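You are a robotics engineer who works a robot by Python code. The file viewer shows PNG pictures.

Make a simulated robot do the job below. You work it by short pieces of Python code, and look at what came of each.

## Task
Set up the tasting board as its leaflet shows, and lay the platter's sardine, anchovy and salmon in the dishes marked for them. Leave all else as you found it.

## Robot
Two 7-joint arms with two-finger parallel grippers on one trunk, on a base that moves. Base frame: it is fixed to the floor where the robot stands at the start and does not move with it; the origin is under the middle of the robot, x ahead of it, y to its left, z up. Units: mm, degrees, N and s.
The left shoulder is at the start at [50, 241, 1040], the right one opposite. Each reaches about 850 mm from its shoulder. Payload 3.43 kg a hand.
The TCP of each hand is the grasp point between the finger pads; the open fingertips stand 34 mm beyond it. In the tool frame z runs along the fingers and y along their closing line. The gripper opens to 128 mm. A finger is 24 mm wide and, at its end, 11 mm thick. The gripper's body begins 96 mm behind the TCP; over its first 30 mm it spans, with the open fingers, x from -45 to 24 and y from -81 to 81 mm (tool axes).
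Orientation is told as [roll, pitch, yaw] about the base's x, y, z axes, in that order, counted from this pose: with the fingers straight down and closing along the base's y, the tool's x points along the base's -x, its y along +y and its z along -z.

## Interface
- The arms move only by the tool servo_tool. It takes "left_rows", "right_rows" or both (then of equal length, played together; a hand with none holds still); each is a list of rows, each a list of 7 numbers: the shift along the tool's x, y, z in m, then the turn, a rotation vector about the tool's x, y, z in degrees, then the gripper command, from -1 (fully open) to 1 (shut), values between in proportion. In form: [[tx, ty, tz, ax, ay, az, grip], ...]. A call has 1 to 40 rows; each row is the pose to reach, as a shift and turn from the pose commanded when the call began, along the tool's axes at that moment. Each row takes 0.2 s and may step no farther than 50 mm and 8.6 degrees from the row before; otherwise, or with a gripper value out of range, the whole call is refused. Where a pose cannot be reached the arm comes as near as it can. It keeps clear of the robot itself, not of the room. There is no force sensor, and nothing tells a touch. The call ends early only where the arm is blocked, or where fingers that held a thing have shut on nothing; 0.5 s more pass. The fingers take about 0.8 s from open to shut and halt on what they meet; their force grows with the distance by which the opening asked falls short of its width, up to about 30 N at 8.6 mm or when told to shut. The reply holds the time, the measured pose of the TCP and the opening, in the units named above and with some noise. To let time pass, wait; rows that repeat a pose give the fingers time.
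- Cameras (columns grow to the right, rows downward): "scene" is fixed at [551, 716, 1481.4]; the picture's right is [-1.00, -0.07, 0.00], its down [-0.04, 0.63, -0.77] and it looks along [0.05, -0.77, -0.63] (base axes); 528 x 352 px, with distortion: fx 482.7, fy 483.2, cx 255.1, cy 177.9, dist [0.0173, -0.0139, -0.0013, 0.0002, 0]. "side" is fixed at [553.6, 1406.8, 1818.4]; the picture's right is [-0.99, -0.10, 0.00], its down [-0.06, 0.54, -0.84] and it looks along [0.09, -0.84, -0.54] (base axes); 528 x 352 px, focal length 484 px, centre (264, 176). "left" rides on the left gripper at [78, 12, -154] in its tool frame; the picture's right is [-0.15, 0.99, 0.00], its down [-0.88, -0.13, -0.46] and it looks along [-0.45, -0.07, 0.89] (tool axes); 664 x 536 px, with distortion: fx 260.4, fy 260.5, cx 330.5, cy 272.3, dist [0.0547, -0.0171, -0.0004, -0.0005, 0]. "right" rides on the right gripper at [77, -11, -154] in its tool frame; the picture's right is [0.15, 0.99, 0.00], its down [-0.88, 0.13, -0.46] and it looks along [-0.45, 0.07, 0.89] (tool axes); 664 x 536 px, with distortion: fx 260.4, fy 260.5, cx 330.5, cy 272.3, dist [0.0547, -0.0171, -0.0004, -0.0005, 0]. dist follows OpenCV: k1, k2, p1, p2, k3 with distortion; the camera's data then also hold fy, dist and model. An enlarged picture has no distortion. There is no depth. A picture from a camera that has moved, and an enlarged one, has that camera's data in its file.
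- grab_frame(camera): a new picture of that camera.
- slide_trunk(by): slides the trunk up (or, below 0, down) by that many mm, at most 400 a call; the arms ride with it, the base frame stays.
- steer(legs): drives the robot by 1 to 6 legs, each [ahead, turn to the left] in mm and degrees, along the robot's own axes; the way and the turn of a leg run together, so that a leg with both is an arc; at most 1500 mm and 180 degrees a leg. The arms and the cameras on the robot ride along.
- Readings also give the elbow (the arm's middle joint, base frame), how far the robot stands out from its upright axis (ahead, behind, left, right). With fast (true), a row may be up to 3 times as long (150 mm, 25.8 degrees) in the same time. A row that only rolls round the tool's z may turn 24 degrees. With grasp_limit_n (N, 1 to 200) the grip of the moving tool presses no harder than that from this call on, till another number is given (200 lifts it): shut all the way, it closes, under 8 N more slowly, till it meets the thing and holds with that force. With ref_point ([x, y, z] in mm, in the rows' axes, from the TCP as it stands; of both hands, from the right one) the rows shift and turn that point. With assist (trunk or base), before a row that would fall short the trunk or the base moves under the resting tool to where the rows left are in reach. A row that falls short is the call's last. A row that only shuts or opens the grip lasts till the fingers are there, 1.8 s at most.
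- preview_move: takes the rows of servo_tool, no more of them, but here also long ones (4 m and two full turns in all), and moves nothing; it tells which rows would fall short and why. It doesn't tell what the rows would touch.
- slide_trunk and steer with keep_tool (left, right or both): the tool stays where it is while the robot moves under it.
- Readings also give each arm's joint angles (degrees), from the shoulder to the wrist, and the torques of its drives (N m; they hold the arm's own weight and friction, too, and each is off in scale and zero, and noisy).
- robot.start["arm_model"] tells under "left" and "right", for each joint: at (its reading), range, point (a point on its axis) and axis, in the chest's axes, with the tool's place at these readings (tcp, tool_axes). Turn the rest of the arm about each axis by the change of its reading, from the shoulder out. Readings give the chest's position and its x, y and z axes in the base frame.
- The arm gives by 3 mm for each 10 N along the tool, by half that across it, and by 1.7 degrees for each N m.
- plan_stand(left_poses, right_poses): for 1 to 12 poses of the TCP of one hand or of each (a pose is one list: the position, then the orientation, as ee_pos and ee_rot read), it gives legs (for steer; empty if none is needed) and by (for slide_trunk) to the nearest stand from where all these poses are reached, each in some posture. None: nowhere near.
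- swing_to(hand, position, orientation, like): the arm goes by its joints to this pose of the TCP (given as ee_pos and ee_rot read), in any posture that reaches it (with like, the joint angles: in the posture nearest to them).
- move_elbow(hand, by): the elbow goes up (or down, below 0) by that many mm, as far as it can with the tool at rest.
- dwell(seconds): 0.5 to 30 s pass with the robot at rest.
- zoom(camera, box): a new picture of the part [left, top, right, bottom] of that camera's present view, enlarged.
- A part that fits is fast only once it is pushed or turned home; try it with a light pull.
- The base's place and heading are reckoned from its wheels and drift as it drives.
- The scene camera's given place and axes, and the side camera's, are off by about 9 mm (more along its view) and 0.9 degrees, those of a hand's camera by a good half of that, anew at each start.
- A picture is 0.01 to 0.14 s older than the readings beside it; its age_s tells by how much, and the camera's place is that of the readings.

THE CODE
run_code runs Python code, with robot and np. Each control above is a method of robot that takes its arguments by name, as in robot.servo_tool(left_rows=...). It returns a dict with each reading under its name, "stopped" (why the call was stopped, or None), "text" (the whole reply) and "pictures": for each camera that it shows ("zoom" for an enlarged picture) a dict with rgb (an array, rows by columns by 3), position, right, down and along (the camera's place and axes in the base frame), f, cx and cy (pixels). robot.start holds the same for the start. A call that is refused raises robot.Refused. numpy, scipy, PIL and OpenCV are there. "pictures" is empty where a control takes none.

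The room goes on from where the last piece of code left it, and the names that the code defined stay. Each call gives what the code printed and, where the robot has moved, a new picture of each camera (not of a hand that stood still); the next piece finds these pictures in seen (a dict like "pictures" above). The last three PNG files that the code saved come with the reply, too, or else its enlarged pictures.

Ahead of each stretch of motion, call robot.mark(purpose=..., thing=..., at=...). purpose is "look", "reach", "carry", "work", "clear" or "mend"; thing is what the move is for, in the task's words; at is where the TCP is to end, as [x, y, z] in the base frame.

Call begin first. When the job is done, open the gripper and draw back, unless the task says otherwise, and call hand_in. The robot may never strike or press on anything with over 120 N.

Request:
begin()

```text
The code runs in /workdir/runs/start0.
time_s: 0.0
left_ee_pos: [322.6, 186.1, 1032.5]
left_ee_rot: [0.1, 0.1, 0.1]
left_finger_gap: 128.2
left_joint angles: [132.9, 47.3, -93.5, 115.2, 128.8, -102.4, 71.4]
left_joint torques: [10.36, -2.37, 4.29, -3.54, -0.03, 0.01, -0.08]
left_elbow: [217.1, 454.3, 1189.2]
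right_ee_pos: [359.6, -99.3, 962.8]
right_ee_rot: [0.2, -0.1, 0.0]
right_finger_gap: 127.8
right_joint angles: [109.0, 32.0, -80.7, 111.8, -67.4, 101.3, -96.4]
right_joint torques: [11.76, -0.65, 5.35, -2.45, 0.04, -0.06, -0.01]
right_elbow: [305.9, -387.6, 1132.6]
trunk travel left (down, up): [-211.0, 190.0]
robot x, y, heading: [-2.0, -0.7, 0.2]
stands out: [404.0, 280.0, 516.0, 449.0]
chest position: [0.0, -0.3, 1040.7]
chest axes: [[1.0, 0.0, 0.0], [0.0, 1.0, 0.0], [0.0, 0.0, 1.0]]
at 0 s; pictures: scene, right, left, side
```

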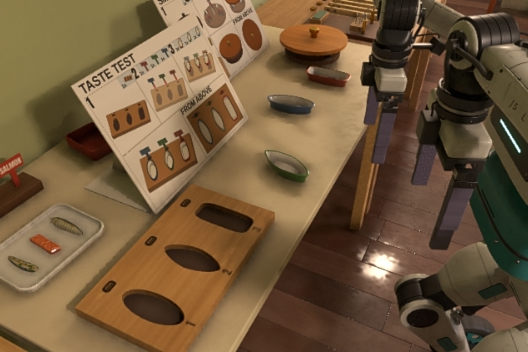

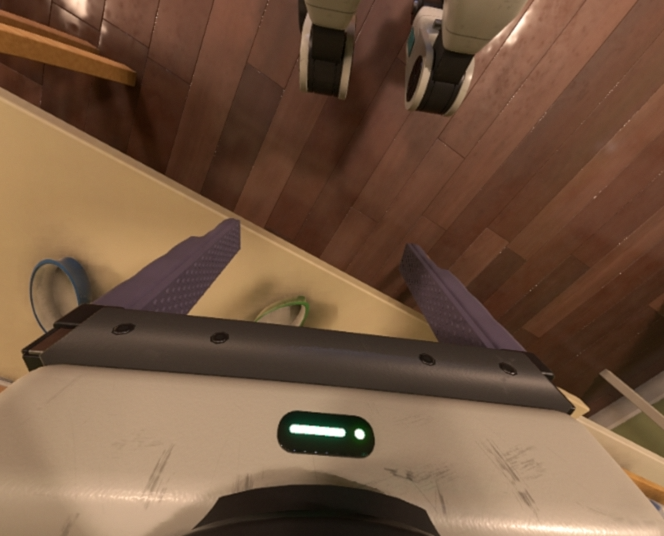

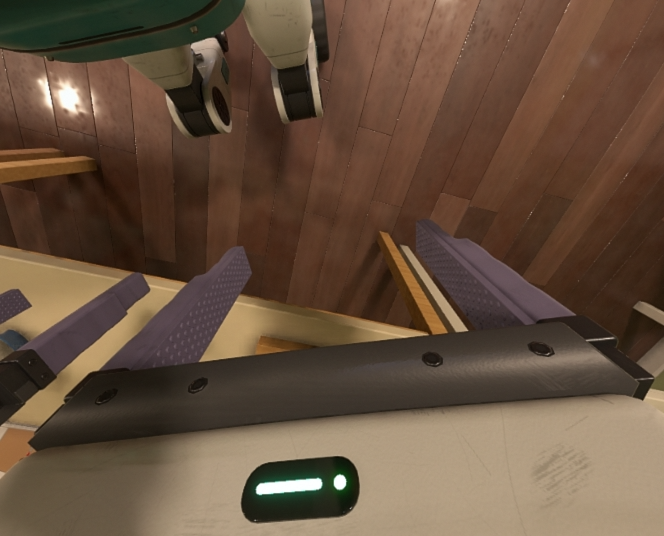

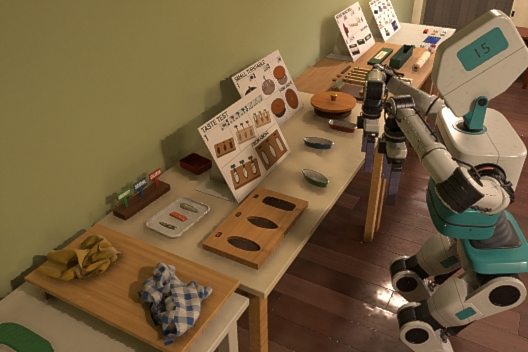

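```python
from PIL import Image
import cv2, json
def Z(cam, box, name=None):
    r = robot.zoom(camera=cam, box=box)
    p = r['pictures']['zoom']
    if name: Image.fromarray(p['rgb']).save(name)
    return p
p1=Z('scene',[65,5,255,215],'a.png')
print({k:v for k,v in p1.items() if k!='rgb'}, p1['rgb'].shape)
p2=Z('side',[100,140,230,250],'b.png')
p3=Z('side',[185,45,315,205],'c.png')
print(robot.start.keys())
print(robot.start['arm_model'])
```

```text
{'position': array([ 551. ,  716. , 1481.4]), 'right': array([-0.9979, -0.065 ,  0.    ]), 'down': array([-0.0412,  0.6318, -0.7741]), 'along': array([ 0.0503, -0.7724, -0.6331]), 'f': 816.8, 'cx': 424.5, 'cy': 291.3, 'age_s': 0.05} (354, 528, 3)
dict_keys(['stopped', 'text', 'time_s', 'left_ee_pos', 'left_ee_rot', 'left_finger_gap', 'left_joint angles', 'left_joint torques', 'left_elbow', 'right_ee_pos', 'right_ee_rot', 'right_finger_gap', 'right_joint angles', 'right_joint torques', 'right_elbow', 'trunk travel left (down, up)', 'robot x, y, heading', 'stands out', 'chest position', 'chest axes', 'pictures', 'arm_model'])
{'left': {'at': [132.89, 47.33, -93.54, 115.19, 128.82, -102.42, 71.35], 'range': [[-66.0, 170.0], [-23.0, 147.0], [-147.0, 147.0], [2.0, 144.0], [-164.0, 164.0], [-115.0, 115.0], [-172.0, 172.0]], 'point': [[50.0, 176.8, 0.0], [50.0, 241.2, 0.0], [96.2, 309.5, 42.9], [215.5, 455.5, 152.1], [259.5, 374.3, 184.9], [323.4, 185.6, 228.7], [323.3, 185.5, 173.7]], 'axis': [[0.0, -1.0, 0.0], [-0.6806, 0.0, 0.7326], [-0.4966, -0.7352, -0.4613], [0.646, 0.0419, -0.7622], [-0.3132, 0.9251, -0.2146], [-0.9473, -0.3203, 0.0019], [0.002, 0.0002, 1.0]], 'slides': [False, False, False, False, False, False, False], 'tcp': [323.0, 185.5, -7.3], 'tool_axes': [[-1.0, -0.0005, 0.002], [-0.0005, 1.0, -0.0002], [-0.002, -0.0002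, -1.0]]}, 'right': {'at': [109.04, 31.98, -80.74, 111.8, -67.37, 101.29, -96.44], 'range': [[-66.0, 170.0], [-23.0, 147.0], [-147.0, 147.0], [2.0, 144.0], [-164.0, 164.0], [-115.0, 115.0], [-172.0, 172.0]], 'point': [[50.0, -176.7, 0.0], [50.0, -241.1, 0.0], [124.6, -290.4, 25.7], [307.4, -388.6, 92.2], [336.4, -298.7, 118.7], [359.3, -100.0, 158.8], [359.2, -100.0, 103.8]], 'axis': [[0.0, -1.0, 0.0], [0.3262, 0.0, -0.9453], [0.8018, -0.5296, 0.2767], [-0.4025, -0.1365, 0.9052], [0.1123, 0.974, 0.1968], [-0.9934, 0.1144, 0.0006], [-0.0005, 0.0011, -1.0]], 'slides': [False, False, False, False, False, False, False], 'tcp': [359.2, -99.7, -77.2], 'tool_axes': [[-1.0, 0.0023, 0.0005], [0.0023, 1.0, 0.0011], [-0.0005, 0.0011, -1.0]]}}
at 0 s; pictures: a.png, b.png, c.png
```

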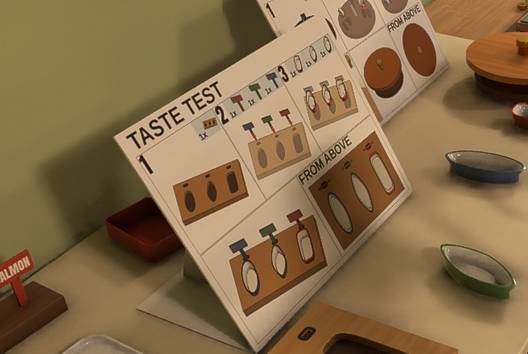

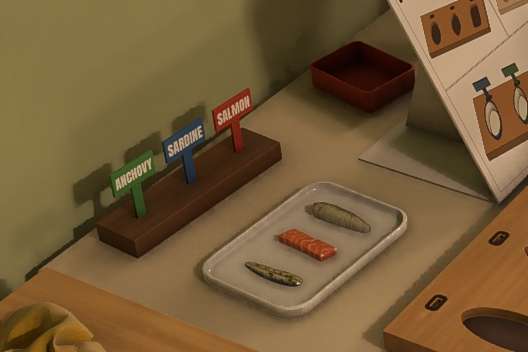

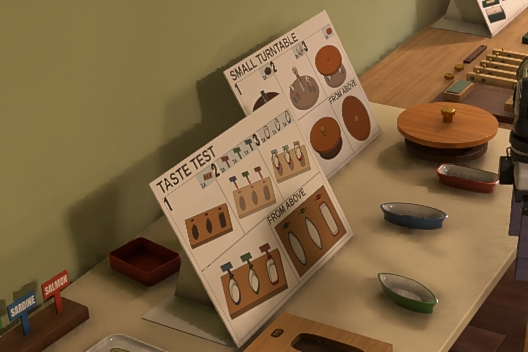

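```python
p1=Z('scene',[115,25,225,125],'a.png')
p2=Z('scene',[120,120,210,200],'b.png')
p3=Z('scene',[170,80,255,160],'c.png')
```

```text
at 0 s; pictures: a.png, b.png, c.png
```

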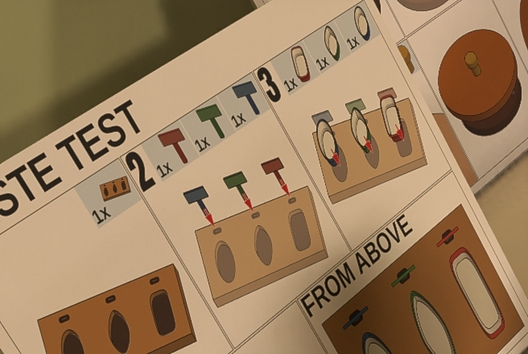

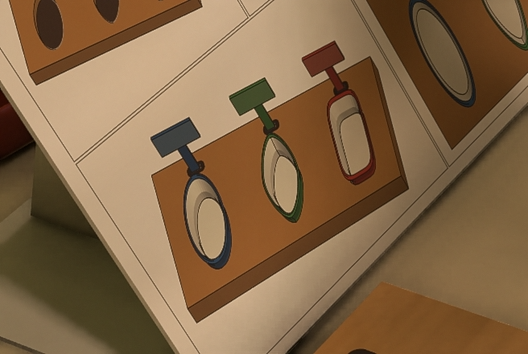

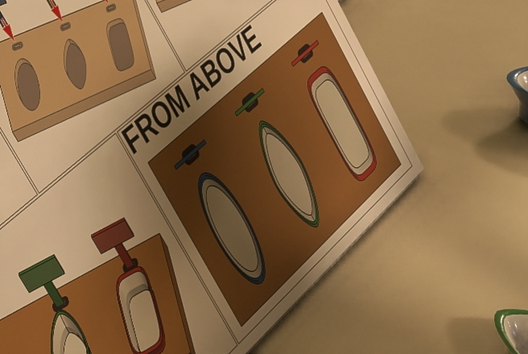

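```python
p1=Z('scene',[65,175,285,352],'a.png')
p2=Z('scene',[250,55,360,190],'b.png')
p3=Z('scene',[0,195,115,300],'c.png')
```

```text
at 0 s; pictures: a.png, b.png, c.png
```

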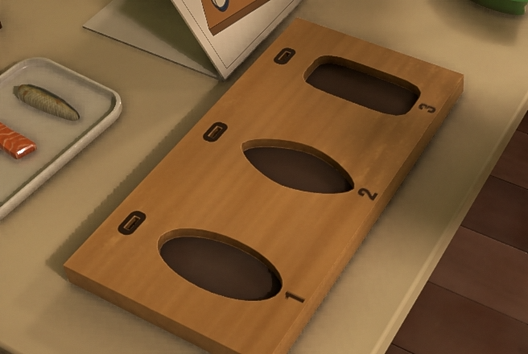

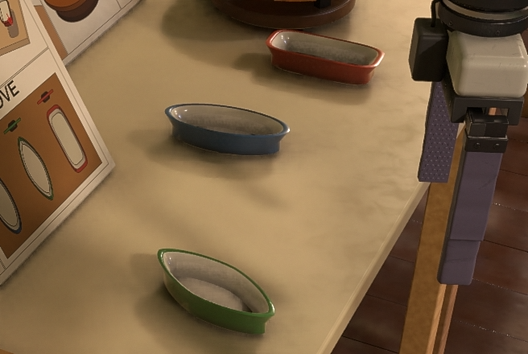

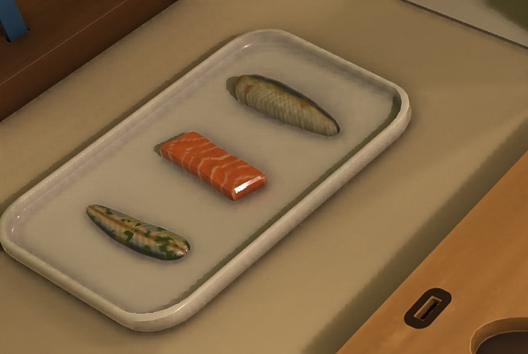

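```python
from scipy.spatial.transform import Rotation as Rot
import pickle
def info(p): return {k:v for k,v in p.items() if k!='rgb'}
for c in ['scene','side','left','right']: print(c, info(robot.start['pictures'][c]))
ZS={}
ZS['flags']=Z('side',[100,160,188,220],'a.png')
ZS['sal']=Z('scene',[0,145,88,225],'b.png')
ZS['slot']=Z('scene',[85,228,173,298],'c.png')
for k in ZS: print(info(ZS[k]), ZS[k]['rgb'].shape)
```

```text
scene {'position': array([ 551. ,  716. , 1481.4]), 'right': array([-0.9979, -0.065 ,  0.    ]), 'down': array([-0.0412,  0.6318, -0.7741]), 'along': array([ 0.0503, -0.7724, -0.6331]), 'f': 482.7, 'cx': 255.1, 'cy': 177.9, 'fy': 483.2, 'dist': array([ 0.0173, -0.0139, -0.0013,  0.0002,  0.    ]), 'model': 'radial', 'age_s': 0.05}
side {'position': array([ 553.6, 1406.8, 1818.4]), 'right': array([-0.9945, -0.1043,  0.    ]), 'down': array([-0.0563,  0.5366, -0.842 ]), 'along': array([ 0.0878, -0.8374, -0.5395]), 'f': 483.6, 'cx': 264.0, 'cy': 176.0, 'age_s': 0.079}
left {'position': array([ 246.5,  196.4, 1187.1]), 'right': array([ 1.464e-01,  9.892e-01, -7.000e-04]), 'down': array([ 0.8818, -0.1301,  0.4533]), 'along': array([ 0.4484, -0.067 , -0.8913]), 'f': 260.4, 'cx': 330.5, 'cy': 272.3, 'fy': 260.5, 'dist': array([ 0.0547, -0.0171, -0.0004, -0.0005,  0.    ]), 'model': 'radial', 'age_s': 0.047}
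right {'position': array([ 281.6, -112.9, 1115.4]), 'right': array([-1.451e-01,  9.894e-01,  7.000e-04]), 'down': array([0.8809, 0.129 , 0.4552]), 'along': array([ 0.4503,  0.0667, -0.8904]), 'f': 260.4, 'cx': 330.5, 'cy': 272.3, 'fy': 260.5, 'dist': array([ 0.0547, -0.0171, -0.0004, -0.0005,  0.    ]), 'model': 'radial', 'age_s': 0.044}
{'position': array([ 553.6, 1406.8, 1818.4]), 'right': array([-0.9945, -0.1043,  0.    ]), 'down': array([-0.0563,  0.5366, -0.842 ]), 'along': array([ 0.0878, -0.8374, -0.5395]), 'f': 2836.9, 'cx': 968.0, 'cy': 93.9, 'age_s': 0.079} (352, 528, 3)
{'position': array([ 551. ,  716. , 1481.4]), 'right': array([-0.9979, -0.065 ,  0.    ]), 'down': array([-0.0412,  0.6318, -0.7741]), 'along': array([ 0.0503, -0.7724, -0.6331]), 'f': 2141.8, 'cx': 1198.1, 'cy': 145.1, 'age_s': 0.05} (354, 528, 3)
{'position': array([ 551. ,  716. , 1481.4]), 'right': array([-0.9979, -0.065 ,  0.    ]), 'down': array([-0.0412,  0.6318, -0.7741]), 'along': array([ 0.0503, -0.7724, -0.6331]), 'f': 2447.4, 'cx': 902.5, 'cy': -254.0, 'age_s': 0.05} (354, 528, 3)
at 0 s; pictures: a.png, b.png, c.png
```

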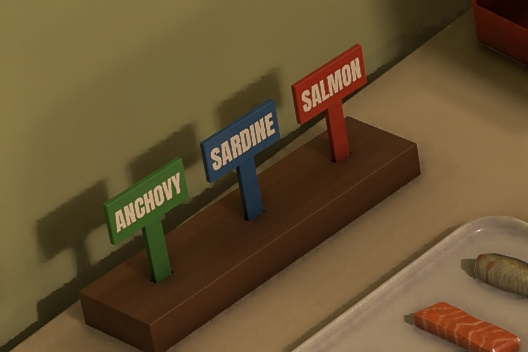

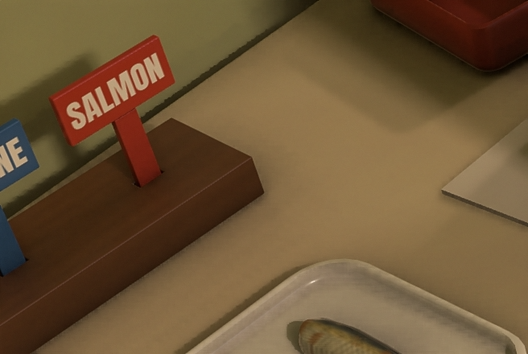

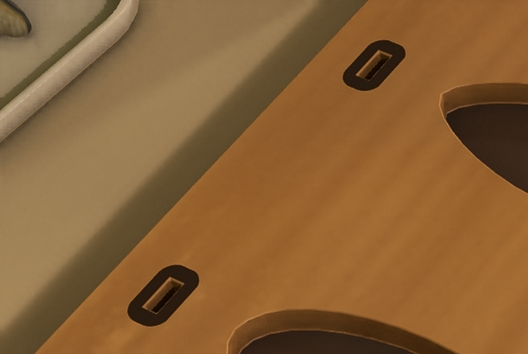

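```python
import time
def mosaic(cam, box, scale=5, tile=None):
    base = robot.start['pictures'][cam]
    H0,W0 = base['rgb'].shape[:2]
    tw,th = W0/scale, H0/scale
    f=base['f']*scale
    l,t,r,b = box
    W=int((r-l)*scale); H=int((b-t)*scale)
    cx=(base['cx']-l)*scale; cy=(base['cy']-t)*scale
    acc=np.zeros((H,W,3),np.float32); wt=np.zeros((H,W),np.float32)
    nx=max(1,int(np.ceil((r-l-tw)/(tw*0.88)))+1); ny=max(1,int(np.ceil((b-t-th)/(th*0.88)))+1)
    ps=[]
    for x in np.linspace(l,max(l,r-tw),nx):
        for y in np.linspace(t,max(t,b-th),ny):
            bx=[int(round(x)),int(round(y)),min(W0,int(round(x+tw))),min(H0,int(round(y+th)))]
            p=robot.zoom(camera=cam,box=bx)['pictures']['zoom']
            s=f/p['f']
            M=np.array([[s,0,cx-s*p['cx']],[0,s,cy-s*p['cy']]])
            h,w=p['rgb'].shape[:2]
            m=np.minimum.outer(np.minimum(np.arange(h),np.arange(h)[::-1]),np.minimum(np.arange(w),np.arange(w)[::-1])).clip(0,20).astype(np.float32)
            im=cv2.warpAffine(p['rgb'].astype(np.float32),M,(W,H),flags=cv2.INTER_LINEAR)
            mm=cv2.warpAffine(m,M,(W,H),flags=cv2.INTER_LINEAR)
            acc+=im*mm[...,None]; wt+=mm
            ps.append(p)
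    out=dict(rgb=(acc/np.maximum(wt,1e-6)[...,None]).clip(0,255).astype(np.uint8),f=f,cx=cx,cy=cy)
    for k in ['position','right','down','along']: out[k]=np.mean([q[k] for q in ps],0)
    return out
t0=time.time()
MS=mosaic('scene',[0,0,528,352],5)
MD=mosaic('side',[90,40,440,352],5)
print(time.time()-t0, MS['rgb'].shape, MD['rgb'].shape)
Image.fromarray(MS['rgb']).save('ms.png'); Image.fromarray(MD['rgb']).save('md.png')
```

```text
19.736653566360474 (1760, 2640, 3) (1560, 1750, 3)
at 0 s; pictures: md.png
```

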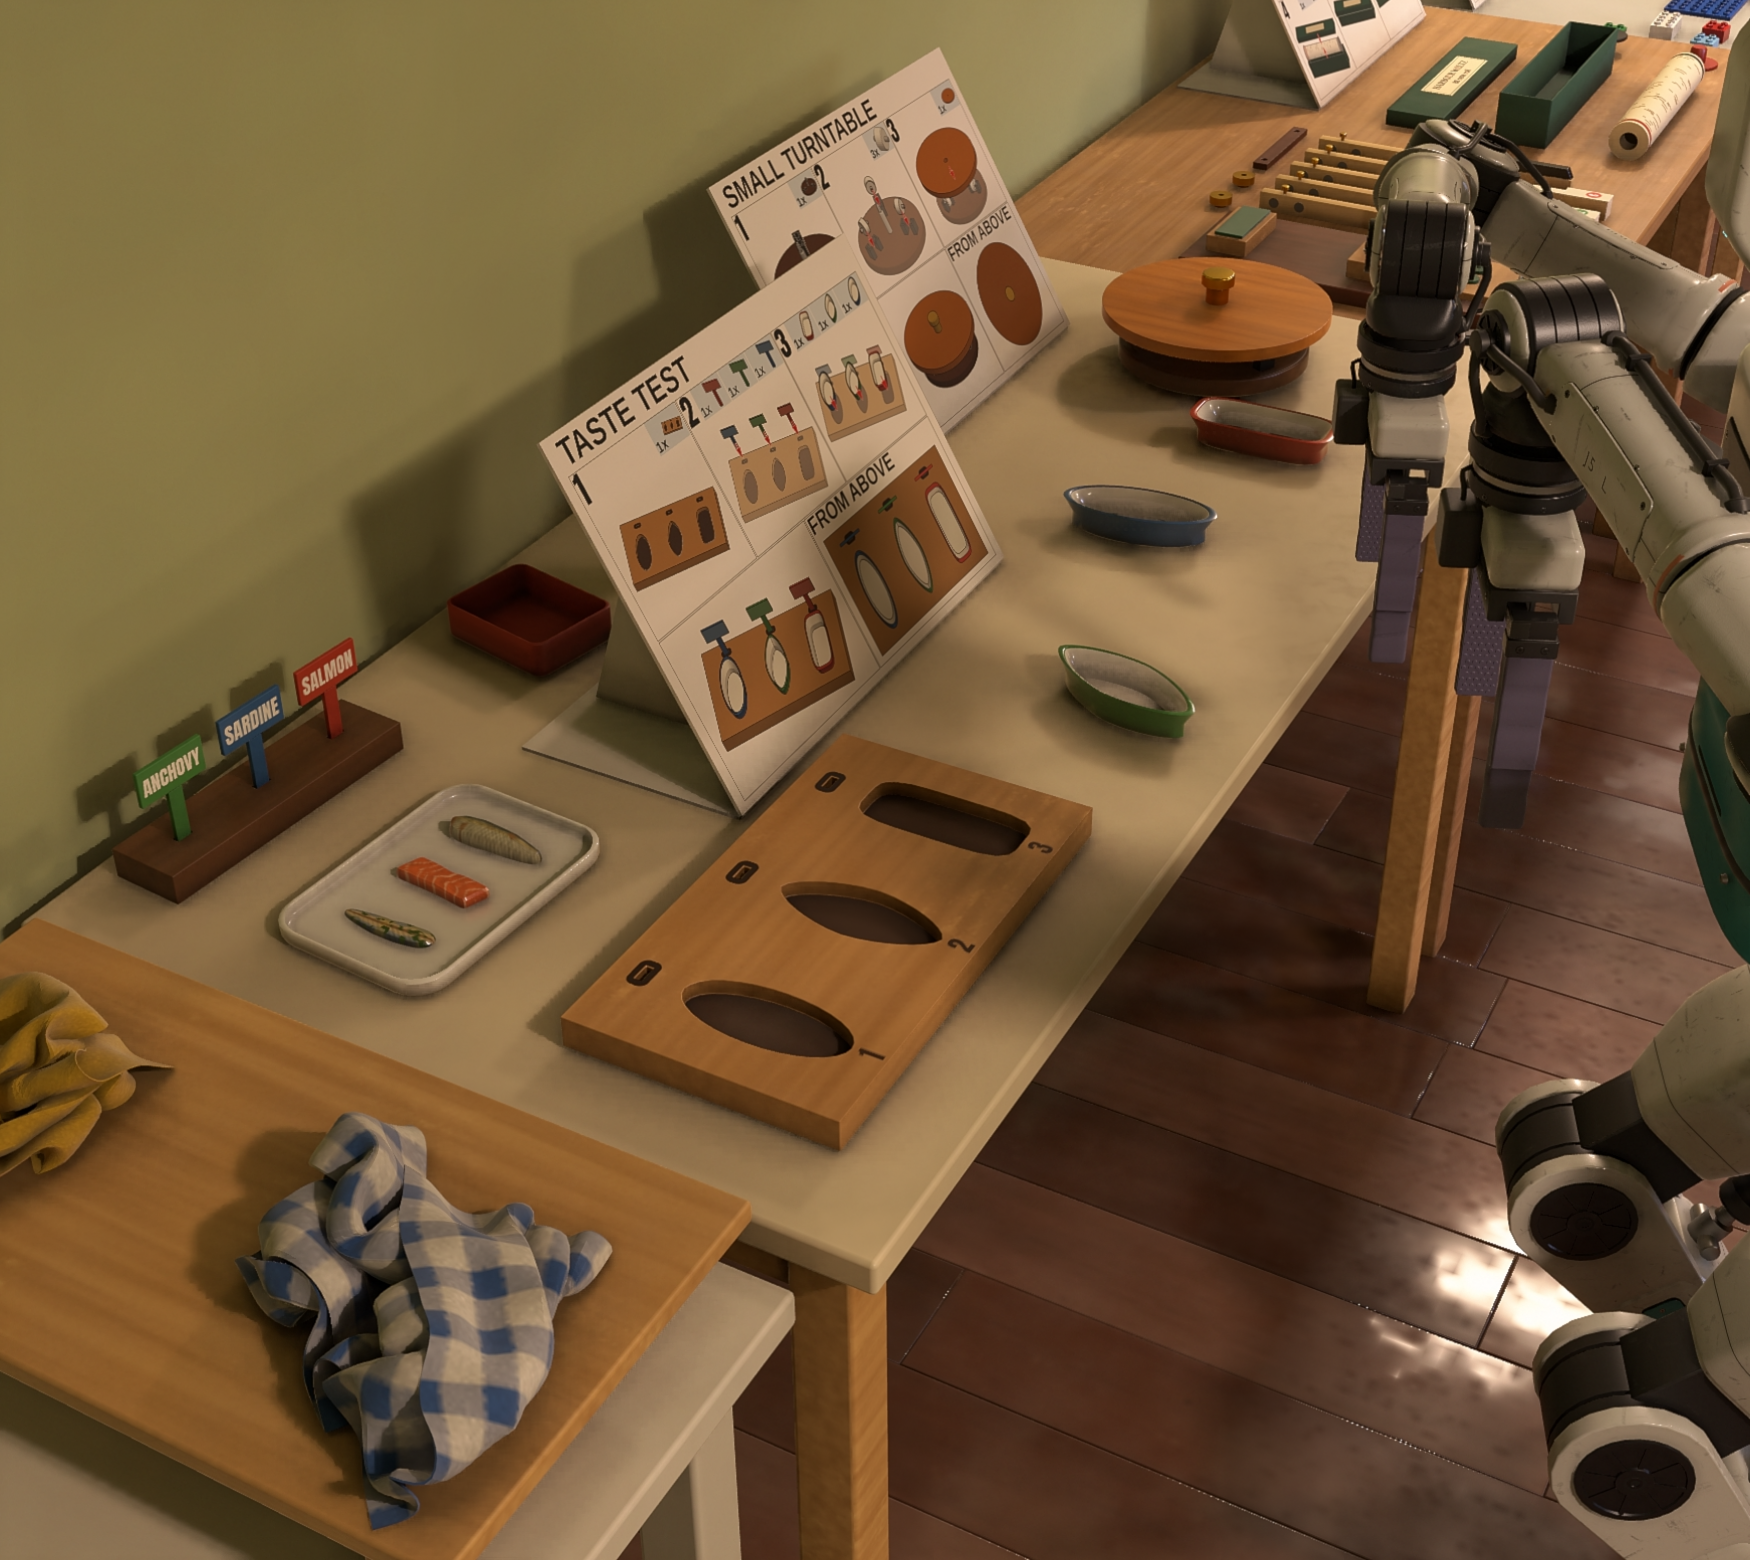

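View /workdir/runs/start0/ms.png

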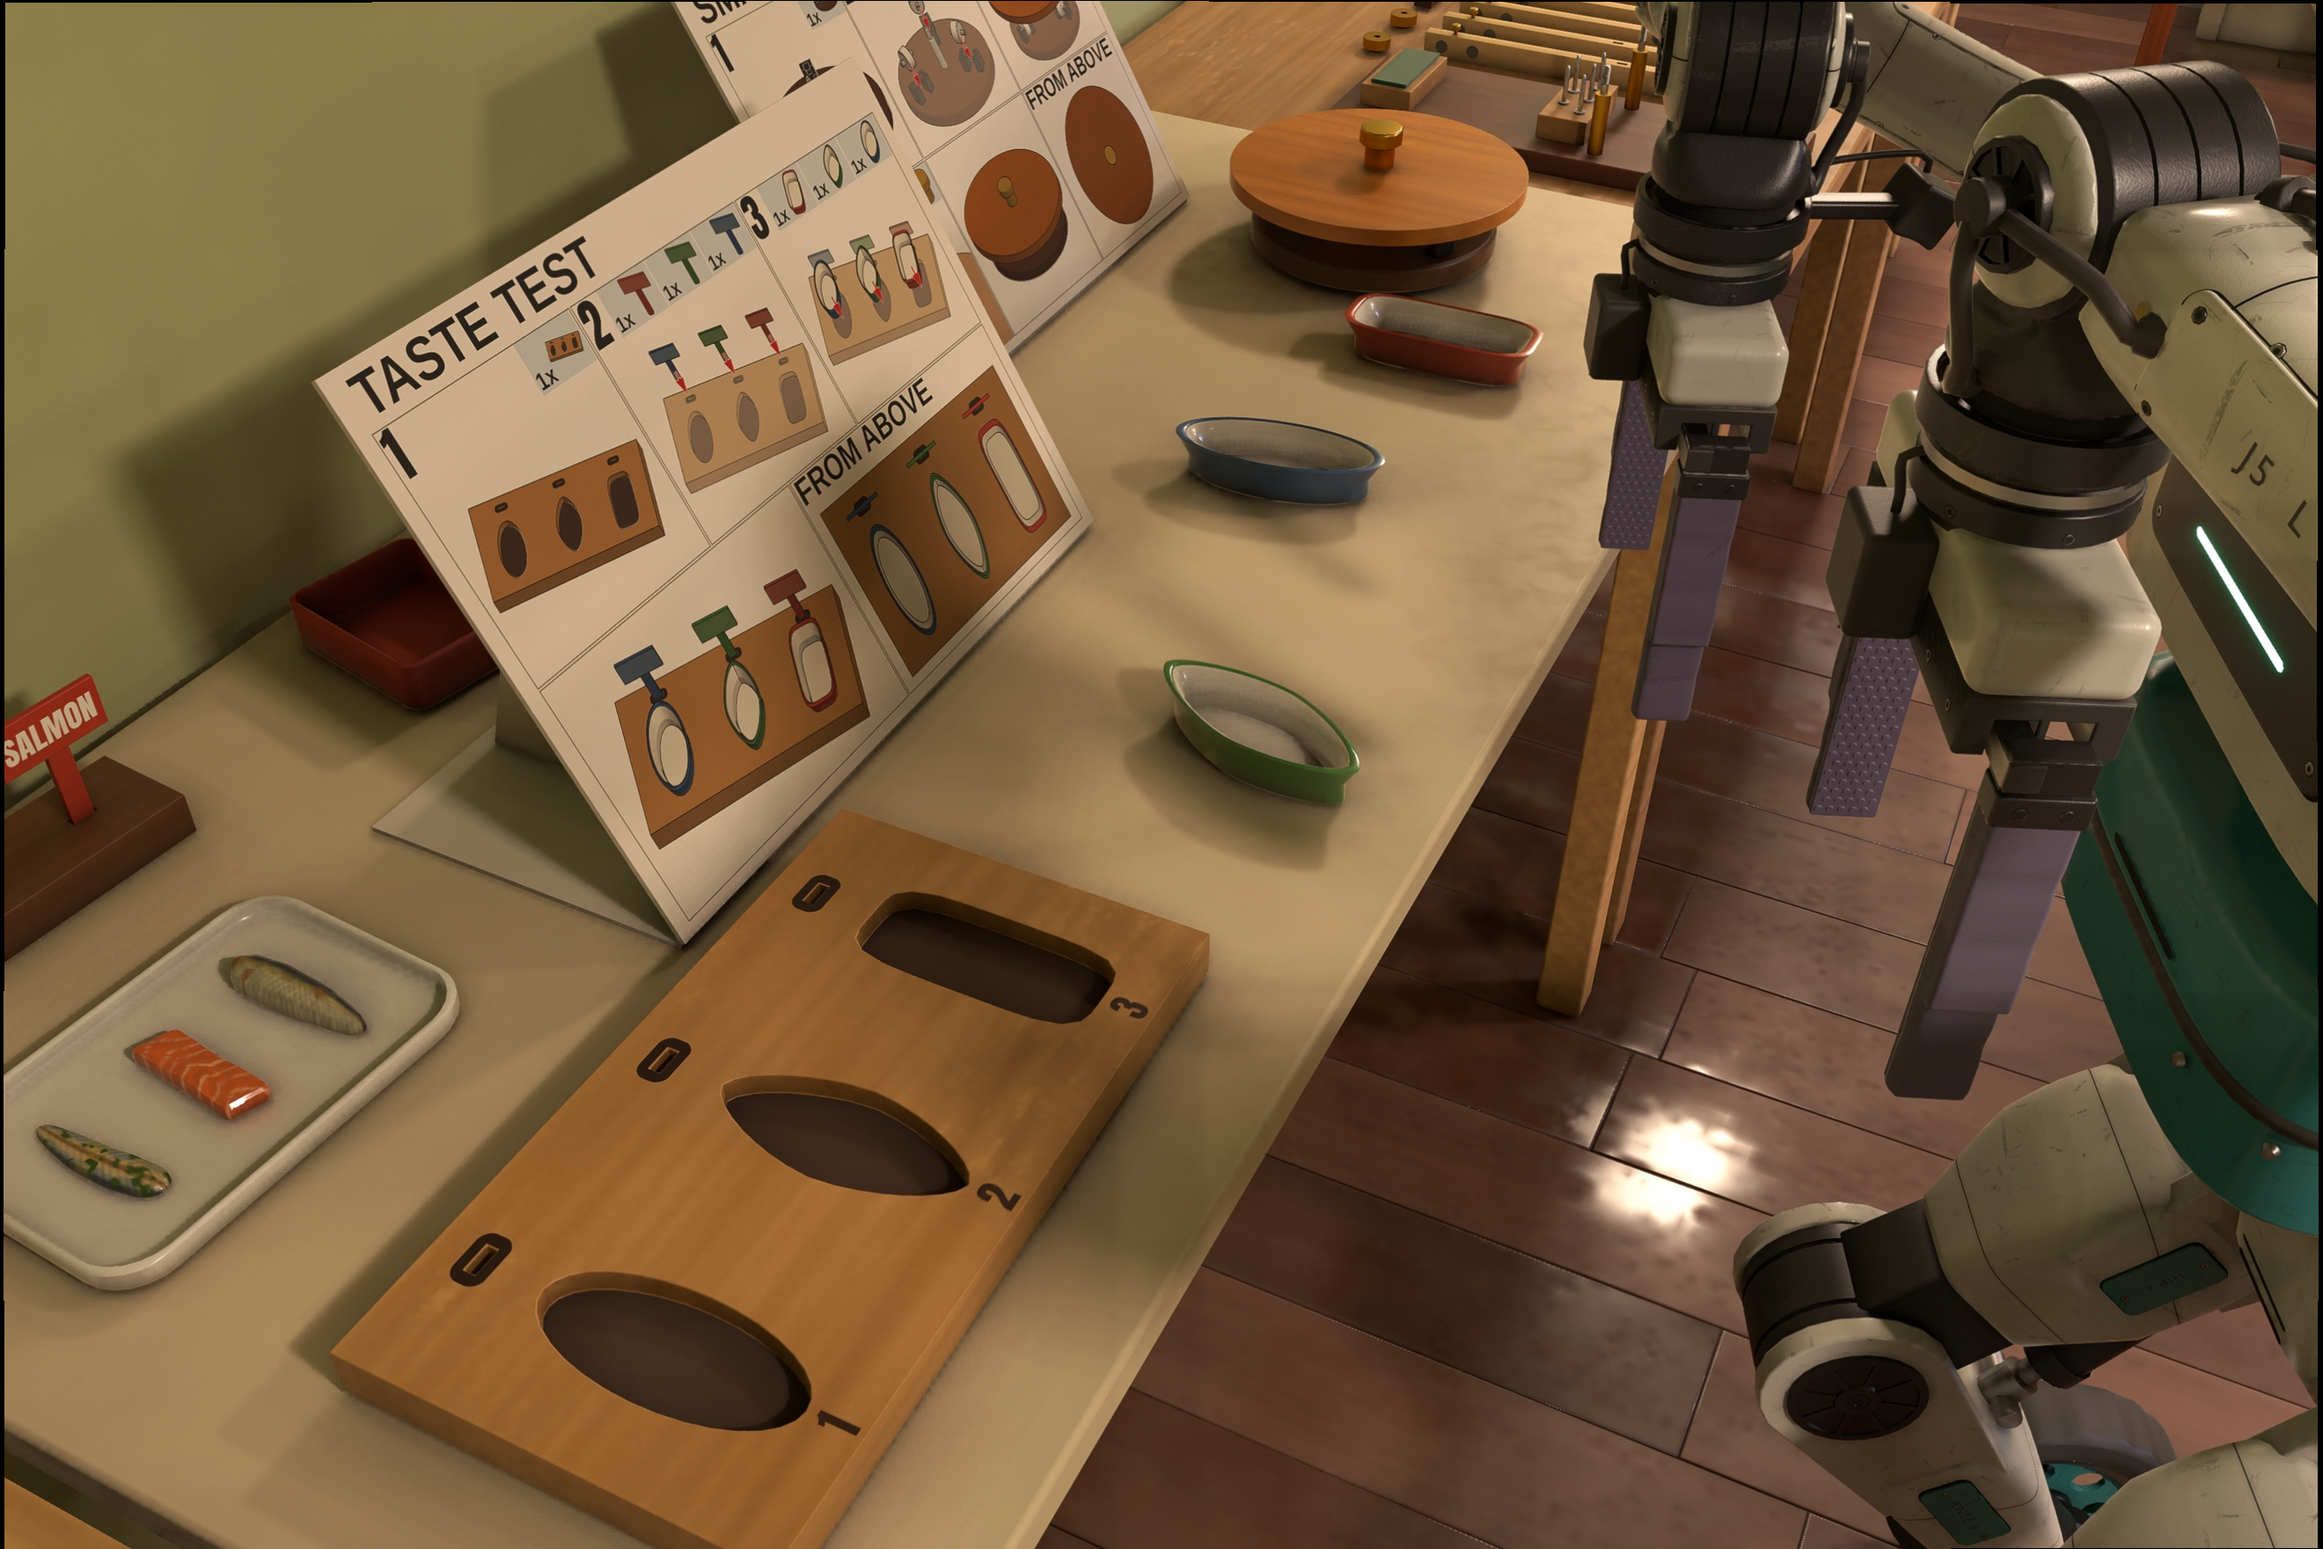

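```python
from scipy.optimize import least_squares
def camR(p):
    M=np.array([p['right'],p['down'],p['along']],float).T
    u,s,vt=np.linalg.svd(M); return u@vt
def nrm(p,uv):
    uv=np.array(uv,float)
    if 'dist' in p:
        K=np.array([[p['f'],0,p['cx']],[0,p['fy'],p['cy']],[0,0,1]])
        return cv2.undistortPoints(uv.reshape(1,1,2),K,np.array(p['dist'])).ravel()
    return np.array([(uv[0]-p['cx'])/p['f'],(uv[1]-p['cy'])/p['f']])
R0=np.diag([-1.,1,-1])
def toolR(rpy): return Rot.from_euler('xyz',rpy,degrees=True).as_matrix()@R0
def rpy(R): return Rot.from_matrix(R@R0.T).as_euler('xyz',degrees=True)
k=2640/2352
P={'b_rb':((855,819),(845,735)),'b_rf':((1224,945),(1092,807)),'b_lb':((335,1368),(562,1018)),
'l_tl':((317,386),(539,443)),'l_bl':((693,957),(741,815)),'l_br':((1106,529),(1003,559)),'l_base':((376,838),(523,748)),
's_rft':((184,803),(400,722)),'s_rfb':((198,839),(403,748)),'sal_tr':((93,683),(353,638)),'knob':((1398,131),(1218,275)),
'slot1':((487,1275),(644,973)),'slot2':((672,1073),(741,872)),'slot3':((826,904),(830,782)),'leg':((1600,1029),(1405,1013)),
'Ln':((1954,1110),(1501.5,825.5)),'Lf':((1865.5,825),(1476.5,694)),'Rn':((1683,727.5),(1387.5,661)),
'g_a':((1180,671),(1060,647)),'g_b':((1376,777),(1195,708)),'fl1':((1744,1347),(1507,979)), 'l_tr':((862,58),(841,234))}
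del P['fl1']
st=robot.start
def tp(hand,v,s=st): return np.array(s[hand+'_ee_pos'])+toolR(s[hand+'_ee_rot'])@np.array(v,float)
known={'Ln':tp('left',[0,64+10,34]),'Lf':tp('left',[0,-64,34]),'Rn':tp('right',[0,74,34])}
def tri(rays):
    A=np.zeros((3,3));b=np.zeros(3)
    for o,d in rays:
        d=d/np.linalg.norm(d);M=np.eye(3)-np.outer(d,d);A+=M;b+=M@o
    return np.linalg.solve(A,b)
obs=[(n,c,nrm(M,np.array(P[n][i])*(k if i==0 else 1))) for n in P for i,(c,M) in enumerate([('scene',MS),('side',MD)])]
obs.append(('Rf','scene',nrm(MS,np.array([1645,554])*k))); known['Rf']=tp('right',[0,-64,34])
C0={'scene':(MS['position'],camR(MS)),'side':(MD['position'],camR(MD))}
names=list(P)+['Rf']
X0={n:(known[n] if n in known else tri([(C0[c][0],C0[c][1]@np.r_[u,1]) for m,c,u in obs if m==n])) for n in names}
def unpack(x):
    C={c:(C0[c][0]+x[6*i:6*i+3],C0[c][1]@Rot.from_rotvec(np.radians(x[6*i+3:6*i+6])).as_matrix()) for i,c in enumerate(C0)}
    X={n:x[12+3*i:15+3*i] for i,n in enumerate(names)}
    return C,X
def res(x):
    C,X=unpack(x); r=[]
    for n,c,u in obs:
        q=C[c][1].T@(X[n]-C[c][0]); r+=list((q[:2]/q[2]-u)*2415/1.5)
    for n in known: r+=list((X[n]-known[n])/1.5)
    r.append(X['leg'][2]/2)
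    zs=[X[n][2] for n in ['b_rb','b_rf','b_lb','slot1','slot2','slot3']]; r+=list((np.array(zs)-np.mean(zs))/0.3)
    r+=list(x[:12]/np.array([7,7,7,.6,.6,.6]*2))
    return np.array(r)
s=least_squares(res,np.r_[np.zeros(12),np.concatenate([X0[n] for n in names])])
CF,XF=unpack(s.x)
np.set_printoptions(precision=2,suppress=True,linewidth=160)
print(s.x[:12],s.cost)
for n in names: print(n,X0[n],XF[n])
```

```text
[-0.9  16.37 16.56 -0.03  0.15 -0.48 -0.01 -7.01 -8.68  0.03 -0.37  0.38] 11.335586766792245
b_rb [723.4  -16.87 855.81] [737.58 -65.21 817.62]
b_rf [550.02  45.5  848.73] [553.71  10.33 817.63]
b_lb [872.68 259.86 815.48] [877.59 266.68 817.62]
l_tl [ 932.24  -38.53 1060.99] [ 940.86  -41.22 1059.7 ]
l_bl [790.2   39.37 820.12] [802.13  16.49 797.86]
l_br [ 620.2  -155.33  927.09] [ 639.41 -383.1   789.7 ]
l_base [966.09 -44.67 807.94] [979.17 -56.95 796.32]
s_rft [1058.93  -48.83  821.66] [1069.21  -51.51  817.69]
s_rfb [1060.15  -51.48  796.46] [1070.64  -54.64  791.69]
sal_tr [1090.35  -61.02  884.23] [1098.69  -59.45  883.84]
knob [  393.54 -1896.01   422.27] [ 459.9  -772.82  888.74]
slot1 [827.05 219.37 822.32] [834.04 219.84 817.64]
slot2 [778.07 121.17 832.88] [787.55 108.41 817.63]
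slot3 [728.38  32.72 848.91] [740.83  -3.17 817.63]
leg [ 179.2  -788.77  -18.52] [ 188.66 -766.64   -0.07]
Ln [322.41 260.16 998.63] [322.85 259.87 998.74]
Lf [322.65 122.16 998.39] [323.33 121.51 998.38]
Rn [359.66 -25.18 929.06] [358.8  -24.73 928.65]
g_a [577.31 -79.42 900.21] [ 585.01 -201.37  817.55]
g_b [482.6  -50.17 869.96] [483.3  -95.29 836.3 ]
l_tr [ 773.51 -436.79 1054.24] [ 781.28 -447.   1051.86]
Rf [ 359.66 -163.18  928.58] [ 359.45 -163.12  928.55]
at 0 s; pictures: none, as the robot has not moved
```

```python
def fixcam(M,C):
    q=dict(M); q['position']=C[0]; q['right'],q['down'],q['along']=C[1].T; return q
MSc=fixcam(MS,CF['scene']); MDc=fixcam(MD,CF['side'])
def proj(p,X):
    X=np.asarray(X,float); q=(X-p['position'])@camR(p)
    x=q[...,0]/q[...,2]; y=q[...,1]/q[...,2]
    if 'dist' in p:
        k1,k2,p1,p2,k3=p['dist']; r2=x*x+y*y; d=1+k1*r2+k2*r2*r2+k3*r2**3
        x,y=x*d+2*p1*x*y+p2*(r2+2*x*x), y*d+p1*(r2+2*y*y)+2*p2*x*y
        return np.stack([p['f']*x+p['cx'],p['fy']*y+p['cy']],-1)
    return np.stack([p['f']*x+p['cx'],p['f']*y+p['cy']],-1)
def ray(p,uv): 
    d=camR(p)@np.r_[nrm(p,uv),1]; return np.array(p['position'],float),d/np.linalg.norm(d)
def onz(p,uv,z):
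    o,d=ray(p,uv); return o+d*(z-o[2])/d[2]
def topdown(p,z,xr,yr,res=1.0,grid=100):
    xs=np.arange(xr[1],xr[0],-res); ys=np.arange(yr[1],yr[0],-res)
    Y,X=np.meshgrid(ys,xs); uv=proj(p,np.stack([X,Y,np.full_like(X,z)],-1)).astype(np.float32)
    im=cv2.remap(p['rgb'],uv[...,0],uv[...,1],cv2.INTER_LINEAR).copy()
    if grid:
        ov=im.copy()
        for x in np.arange(np.ceil(xr[0]/grid)*grid,xr[1],grid):
            r=int(round((xr[1]-x)/res)); cv2.line(ov,(0,r),(im.shape[1],r),(0,255,255),1); cv2.putText(ov,'%d'%x,(2,r-2),0,0.45,(255,255,255),1)
        for y in np.arange(np.ceil(yr[0]/grid)*grid,yr[1],grid):
            c=int(round((yr[1]-y)/res)); cv2.line(ov,(c,0),(c,im.shape[0]),(0,255,255),1); cv2.putText(ov,'%d'%y,(c+2,12),0,0.45,(255,255,255),1)
        im=cv2.addWeighted(im,0.45,ov,0.55,0)
    return im
def save(im,n): Image.fromarray(im).save(n)
save(topdown(MDc,795,(150,1400),(-900,600),1.0),'a.png')
for n,uv,z in [('g',(181,838),818),('b',(261,786),818),('r',(335,737),818),('anch',(390,928),802),('salm',(443,880),805),('sard',(495,838),805),('gd',(1127,677),824),('bd',(1141,503),824),('rd',(1265,418),824),('tcorner',(877,1270),793),('tedge',(1360,592),793)]:
    print(n,onz(MDc,uv,z))
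```

```text
g [1181.07  106.14  818.  ]
b [1145.53   39.96  818.  ]
r [1110.98  -26.19  818.  ]
anch [1016.5   170.47  802.  ]
salm [993.25 119.3  805.  ]
sard [969.17  68.44 805.  ]
gd [ 532.71 -152.6   824.  ]
bd [ 525.56 -429.91  824.  ]
rd [ 415.71 -601.91  824.  ]
tcorner [661.76 435.46 793.  ]
tedge [ 343.41 -349.54  793.  ]
at 0 s; pictures: a.png
```

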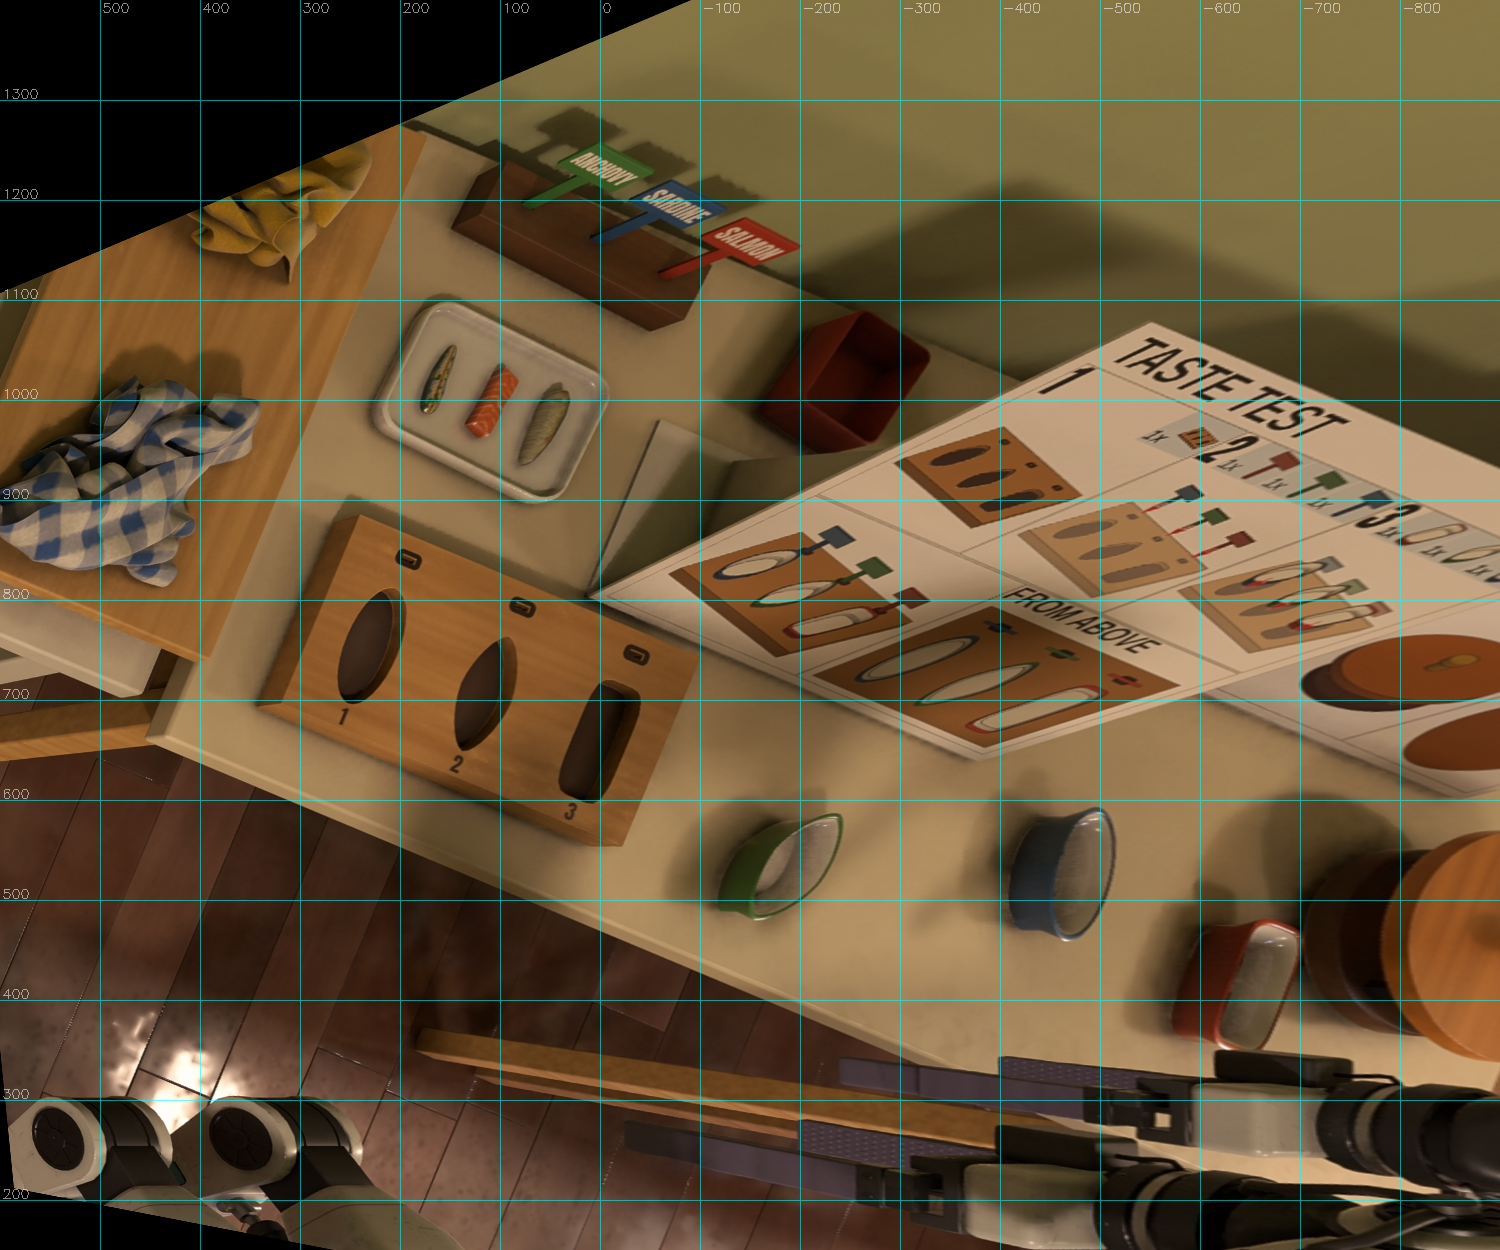

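```python
MR=mosaic('side',[340,0,528,352],3)
MRc=fixcam(MR,CF['side'])
im=MRc['rgb'].copy()
for x in range(-100,401,50):
    pts=proj(MRc,np.array([[x,0,0],[x,0,1400]])).astype(int); cv2.line(im,tuple(pts[0].tolist()),tuple(pts[1].tolist()),(0,255,255) if x%100==0 else (0,120,120),1)
for z in range(0,1401,100):
    pts=proj(MRc,np.array([[-100,0,z],[400,0,z]])).astype(int); cv2.line(im,tuple(pts[0].tolist()),tuple(pts[1].tolist()),(0,255,255),1); cv2.putText(im,str(z),(int(pts[1][0])-40,int(pts[1][1])),0,0.45,(255,255,255),1)
save(np.hstack([MRc['rgb'],im]),'a.png')
A=np.radians(-22.3); U=np.array([np.cos(A),np.sin(A),0]); V=np.array([-np.sin(A),np.cos(A),0]); ZZ=np.array([0,0,1.])
for th in [40,50,60,70]:
    r=robot.plan_stand(left_poses=[[1181,106,872,0,-th,-27],[1111,-26,872,0,-th,-27],[834,220,872,0,-th,-22],[741,-3,872,0,-th,-22]])
    print(th,r if r is None else r['text'])
```

```text
40 legs: [[0.0, 26.6], [335.4, 0.0], [0.0, -116.6]]
by: -200.0
50 legs: [[0.0, 14.0], [309.2, 0.0], [0.0, -44.0]]
by: 100.0
60 legs: [[0.0, 14.0], [309.2, 0.0], [0.0, -44.0]]
by: 100.0
70 legs: [[300.0, 0.0], [0.0, -30.0]]
by: 100.0
at 0 s; pictures: scene, side, a.png
```

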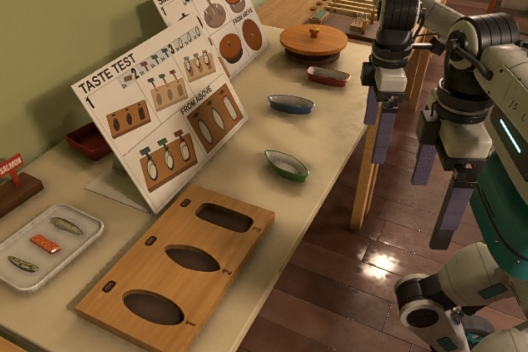

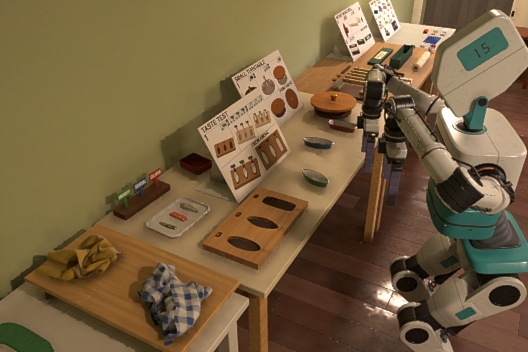

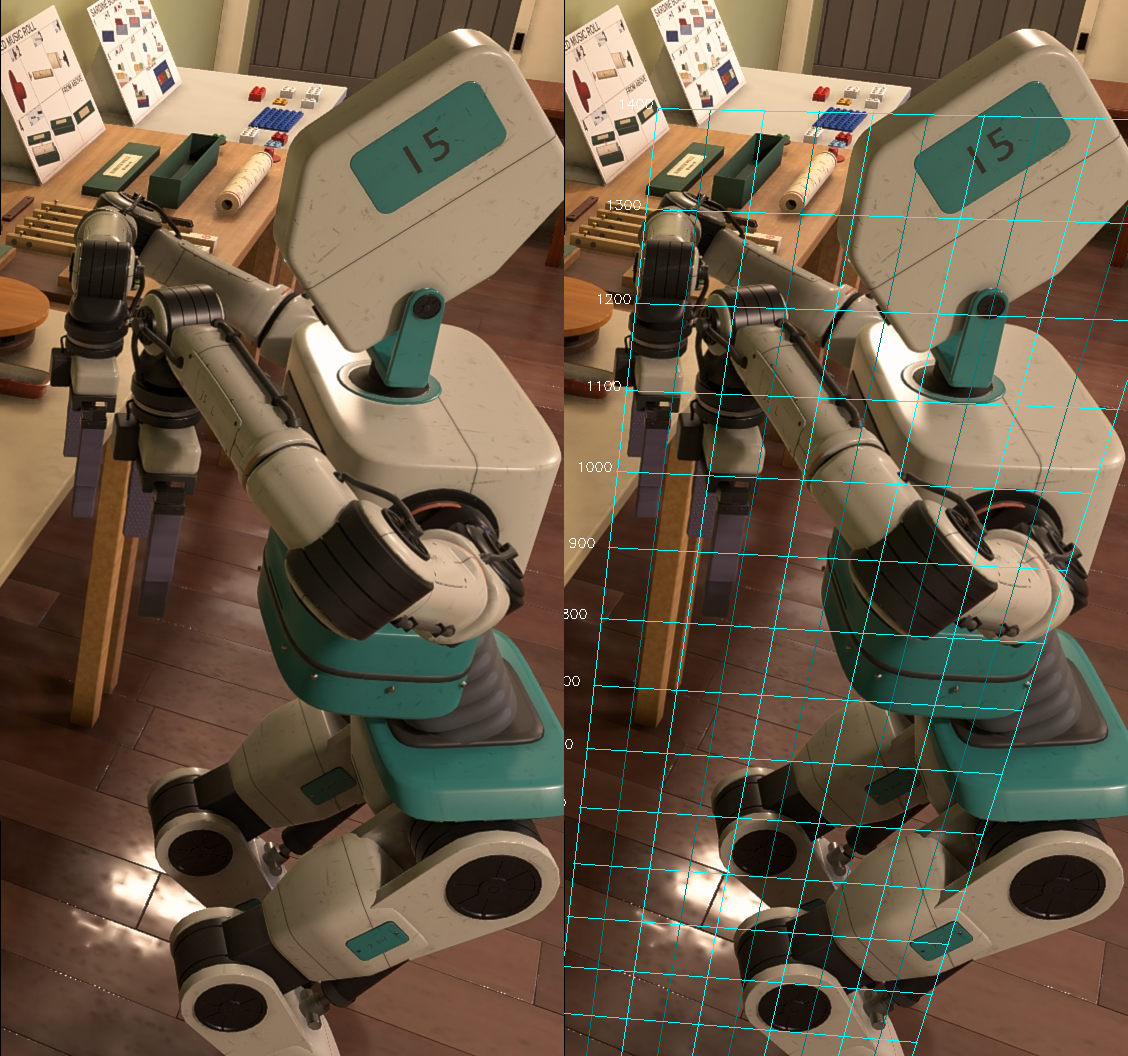

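```python
def ony(p,uv,y):
    o,d=ray(p,uv); return o+d*(y-o[1])/d[1]
for uv in [(330,712),(262,600),(400,820),(355,740)]:
    print(uv,[ony(MRc,uv,y) for y in (0,100,170)])
AM=robot.start['arm_model']
def fk(hand,q):
    m=AM[hand]; R=np.eye(3); t=np.zeros(3); pts=[]; axs=[]
    for i in range(7):
        p=np.array(m['point'][i]); a=np.array(m['axis'][i]); a=a/np.linalg.norm(a)
        pts.append(R@p+t); axs.append(R@a)
        Ri=cv2.Rodrigues(a*np.radians(q[i]-m['at'][i]))[0]
        t=t+R@(p-Ri@p); R=R@Ri
    return R@np.array(m['tcp'])+t, R@np.array(m['tool_axes']).T, np.array(pts), np.array(axs)
def W(u,v,z): return U*u+V*v+ZZ*z
def uvz(p): return np.array([U@p,V@p,p[2]])
def stand_of(r):
    x=y=h=0
    for d,t in r['legs']:
        h+=np.radians(t)/2; x+=d*np.cos(h); y+=d*np.sin(h); h+=np.radians(t)/2
    return uvz(np.array([x,y,0]))[:2], np.degrees(h)+22.3, r['by']
def poses(th):
    L=[]
    for p,yaw in [((1181,106),-28),((1111,-26),-28),((834,220),-22.8),((787,108),-22.8),((741,-3),-22.8)]:
        R=toolR([0,-th,yaw]); L.append(list(np.array([*p,872])-R[:,2]*18)+[0,-th,yaw])
    L+= [[1016,170,830,0,0,-22],[969,68,830,0,0,-25],list(W(605,517,850))+[0,0,-22.8],list(W(605,275,850))+[0,0,-22.8]]
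    Rr=[[533,-153,845,0,0,-35],[526,-430,845,0,0,-15],[416,-602,845,0,0,-20],list(W(605,517,860))+[0,0,-22.8],list(W(605,396,860))+[0,0,-22.8],list(W(605,275,860))+[0,0,-22.8]]
    return [[float(a) for a in l] for l in L],[[float(a) for a in l] for l in Rr]
for th in [30,35,40,45,50,60]:
    L,Rr=poses(th)
    for nm,kw in [('L',dict(left_poses=L)),('LR',dict(left_poses=L,right_poses=Rr))]:
        r=robot.plan_stand(**kw)
        print(th,nm,None if (r is None or r.get('legs') is None) else stand_of(r))
r=robot.plan_stand(right_poses=Rr); print('R',r['text'], stand_of(r) if r.get('legs') is not None else None)
```

```text
(330, 712) [array([ 44.41,   0.  , 686.99]), array([ 80.79, 100.  , 767.2 ]), array([106.25, 170.  , 823.34])]
(262, 600) [array([149.79,   0.  , 843.65]), array([178.64, 100.  , 912.67]), array([198.83, 170.  , 960.98])]
(400, 820) [array([-71.83,   0.  , 522.44]), array([-27.15, 100.  , 614.4 ]), array([  4.12, 170.  , 678.77])]
(355, 740) [array([  7.38,   0.  , 646.36]), array([ 46.4 , 100.  , 729.47]), array([ 73.71, 170.  , 787.64])]
30 L (array([192.02, 322.11]), np.float64(-37.7), -100.0)
30 LR None
35 L (array([220.48, 252.75]), np.float64(-67.7), -200.0)
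35 LR None
40 L (array([220.48, 252.75]), np.float64(-67.7), -200.0)
40 LR None
45 L (array([192.02, 322.11]), np.float64(-67.70000000000003), -200.0)
45 LR None
50 L (array([192.02, 322.11]), np.float64(-37.7), -200.0)
50 LR None
60 L (array([189.05, 725.78]), np.float64(-67.7), 0.0)
60 LR None
R legs: [[0.0, 26.6], [167.7, 0.0], [0.0, 3.4]]
by: 0.0 (array([110.24, 126.37]), np.float64(52.300000000000004), 0.0)
at 0 s; pictures: scene, side
```

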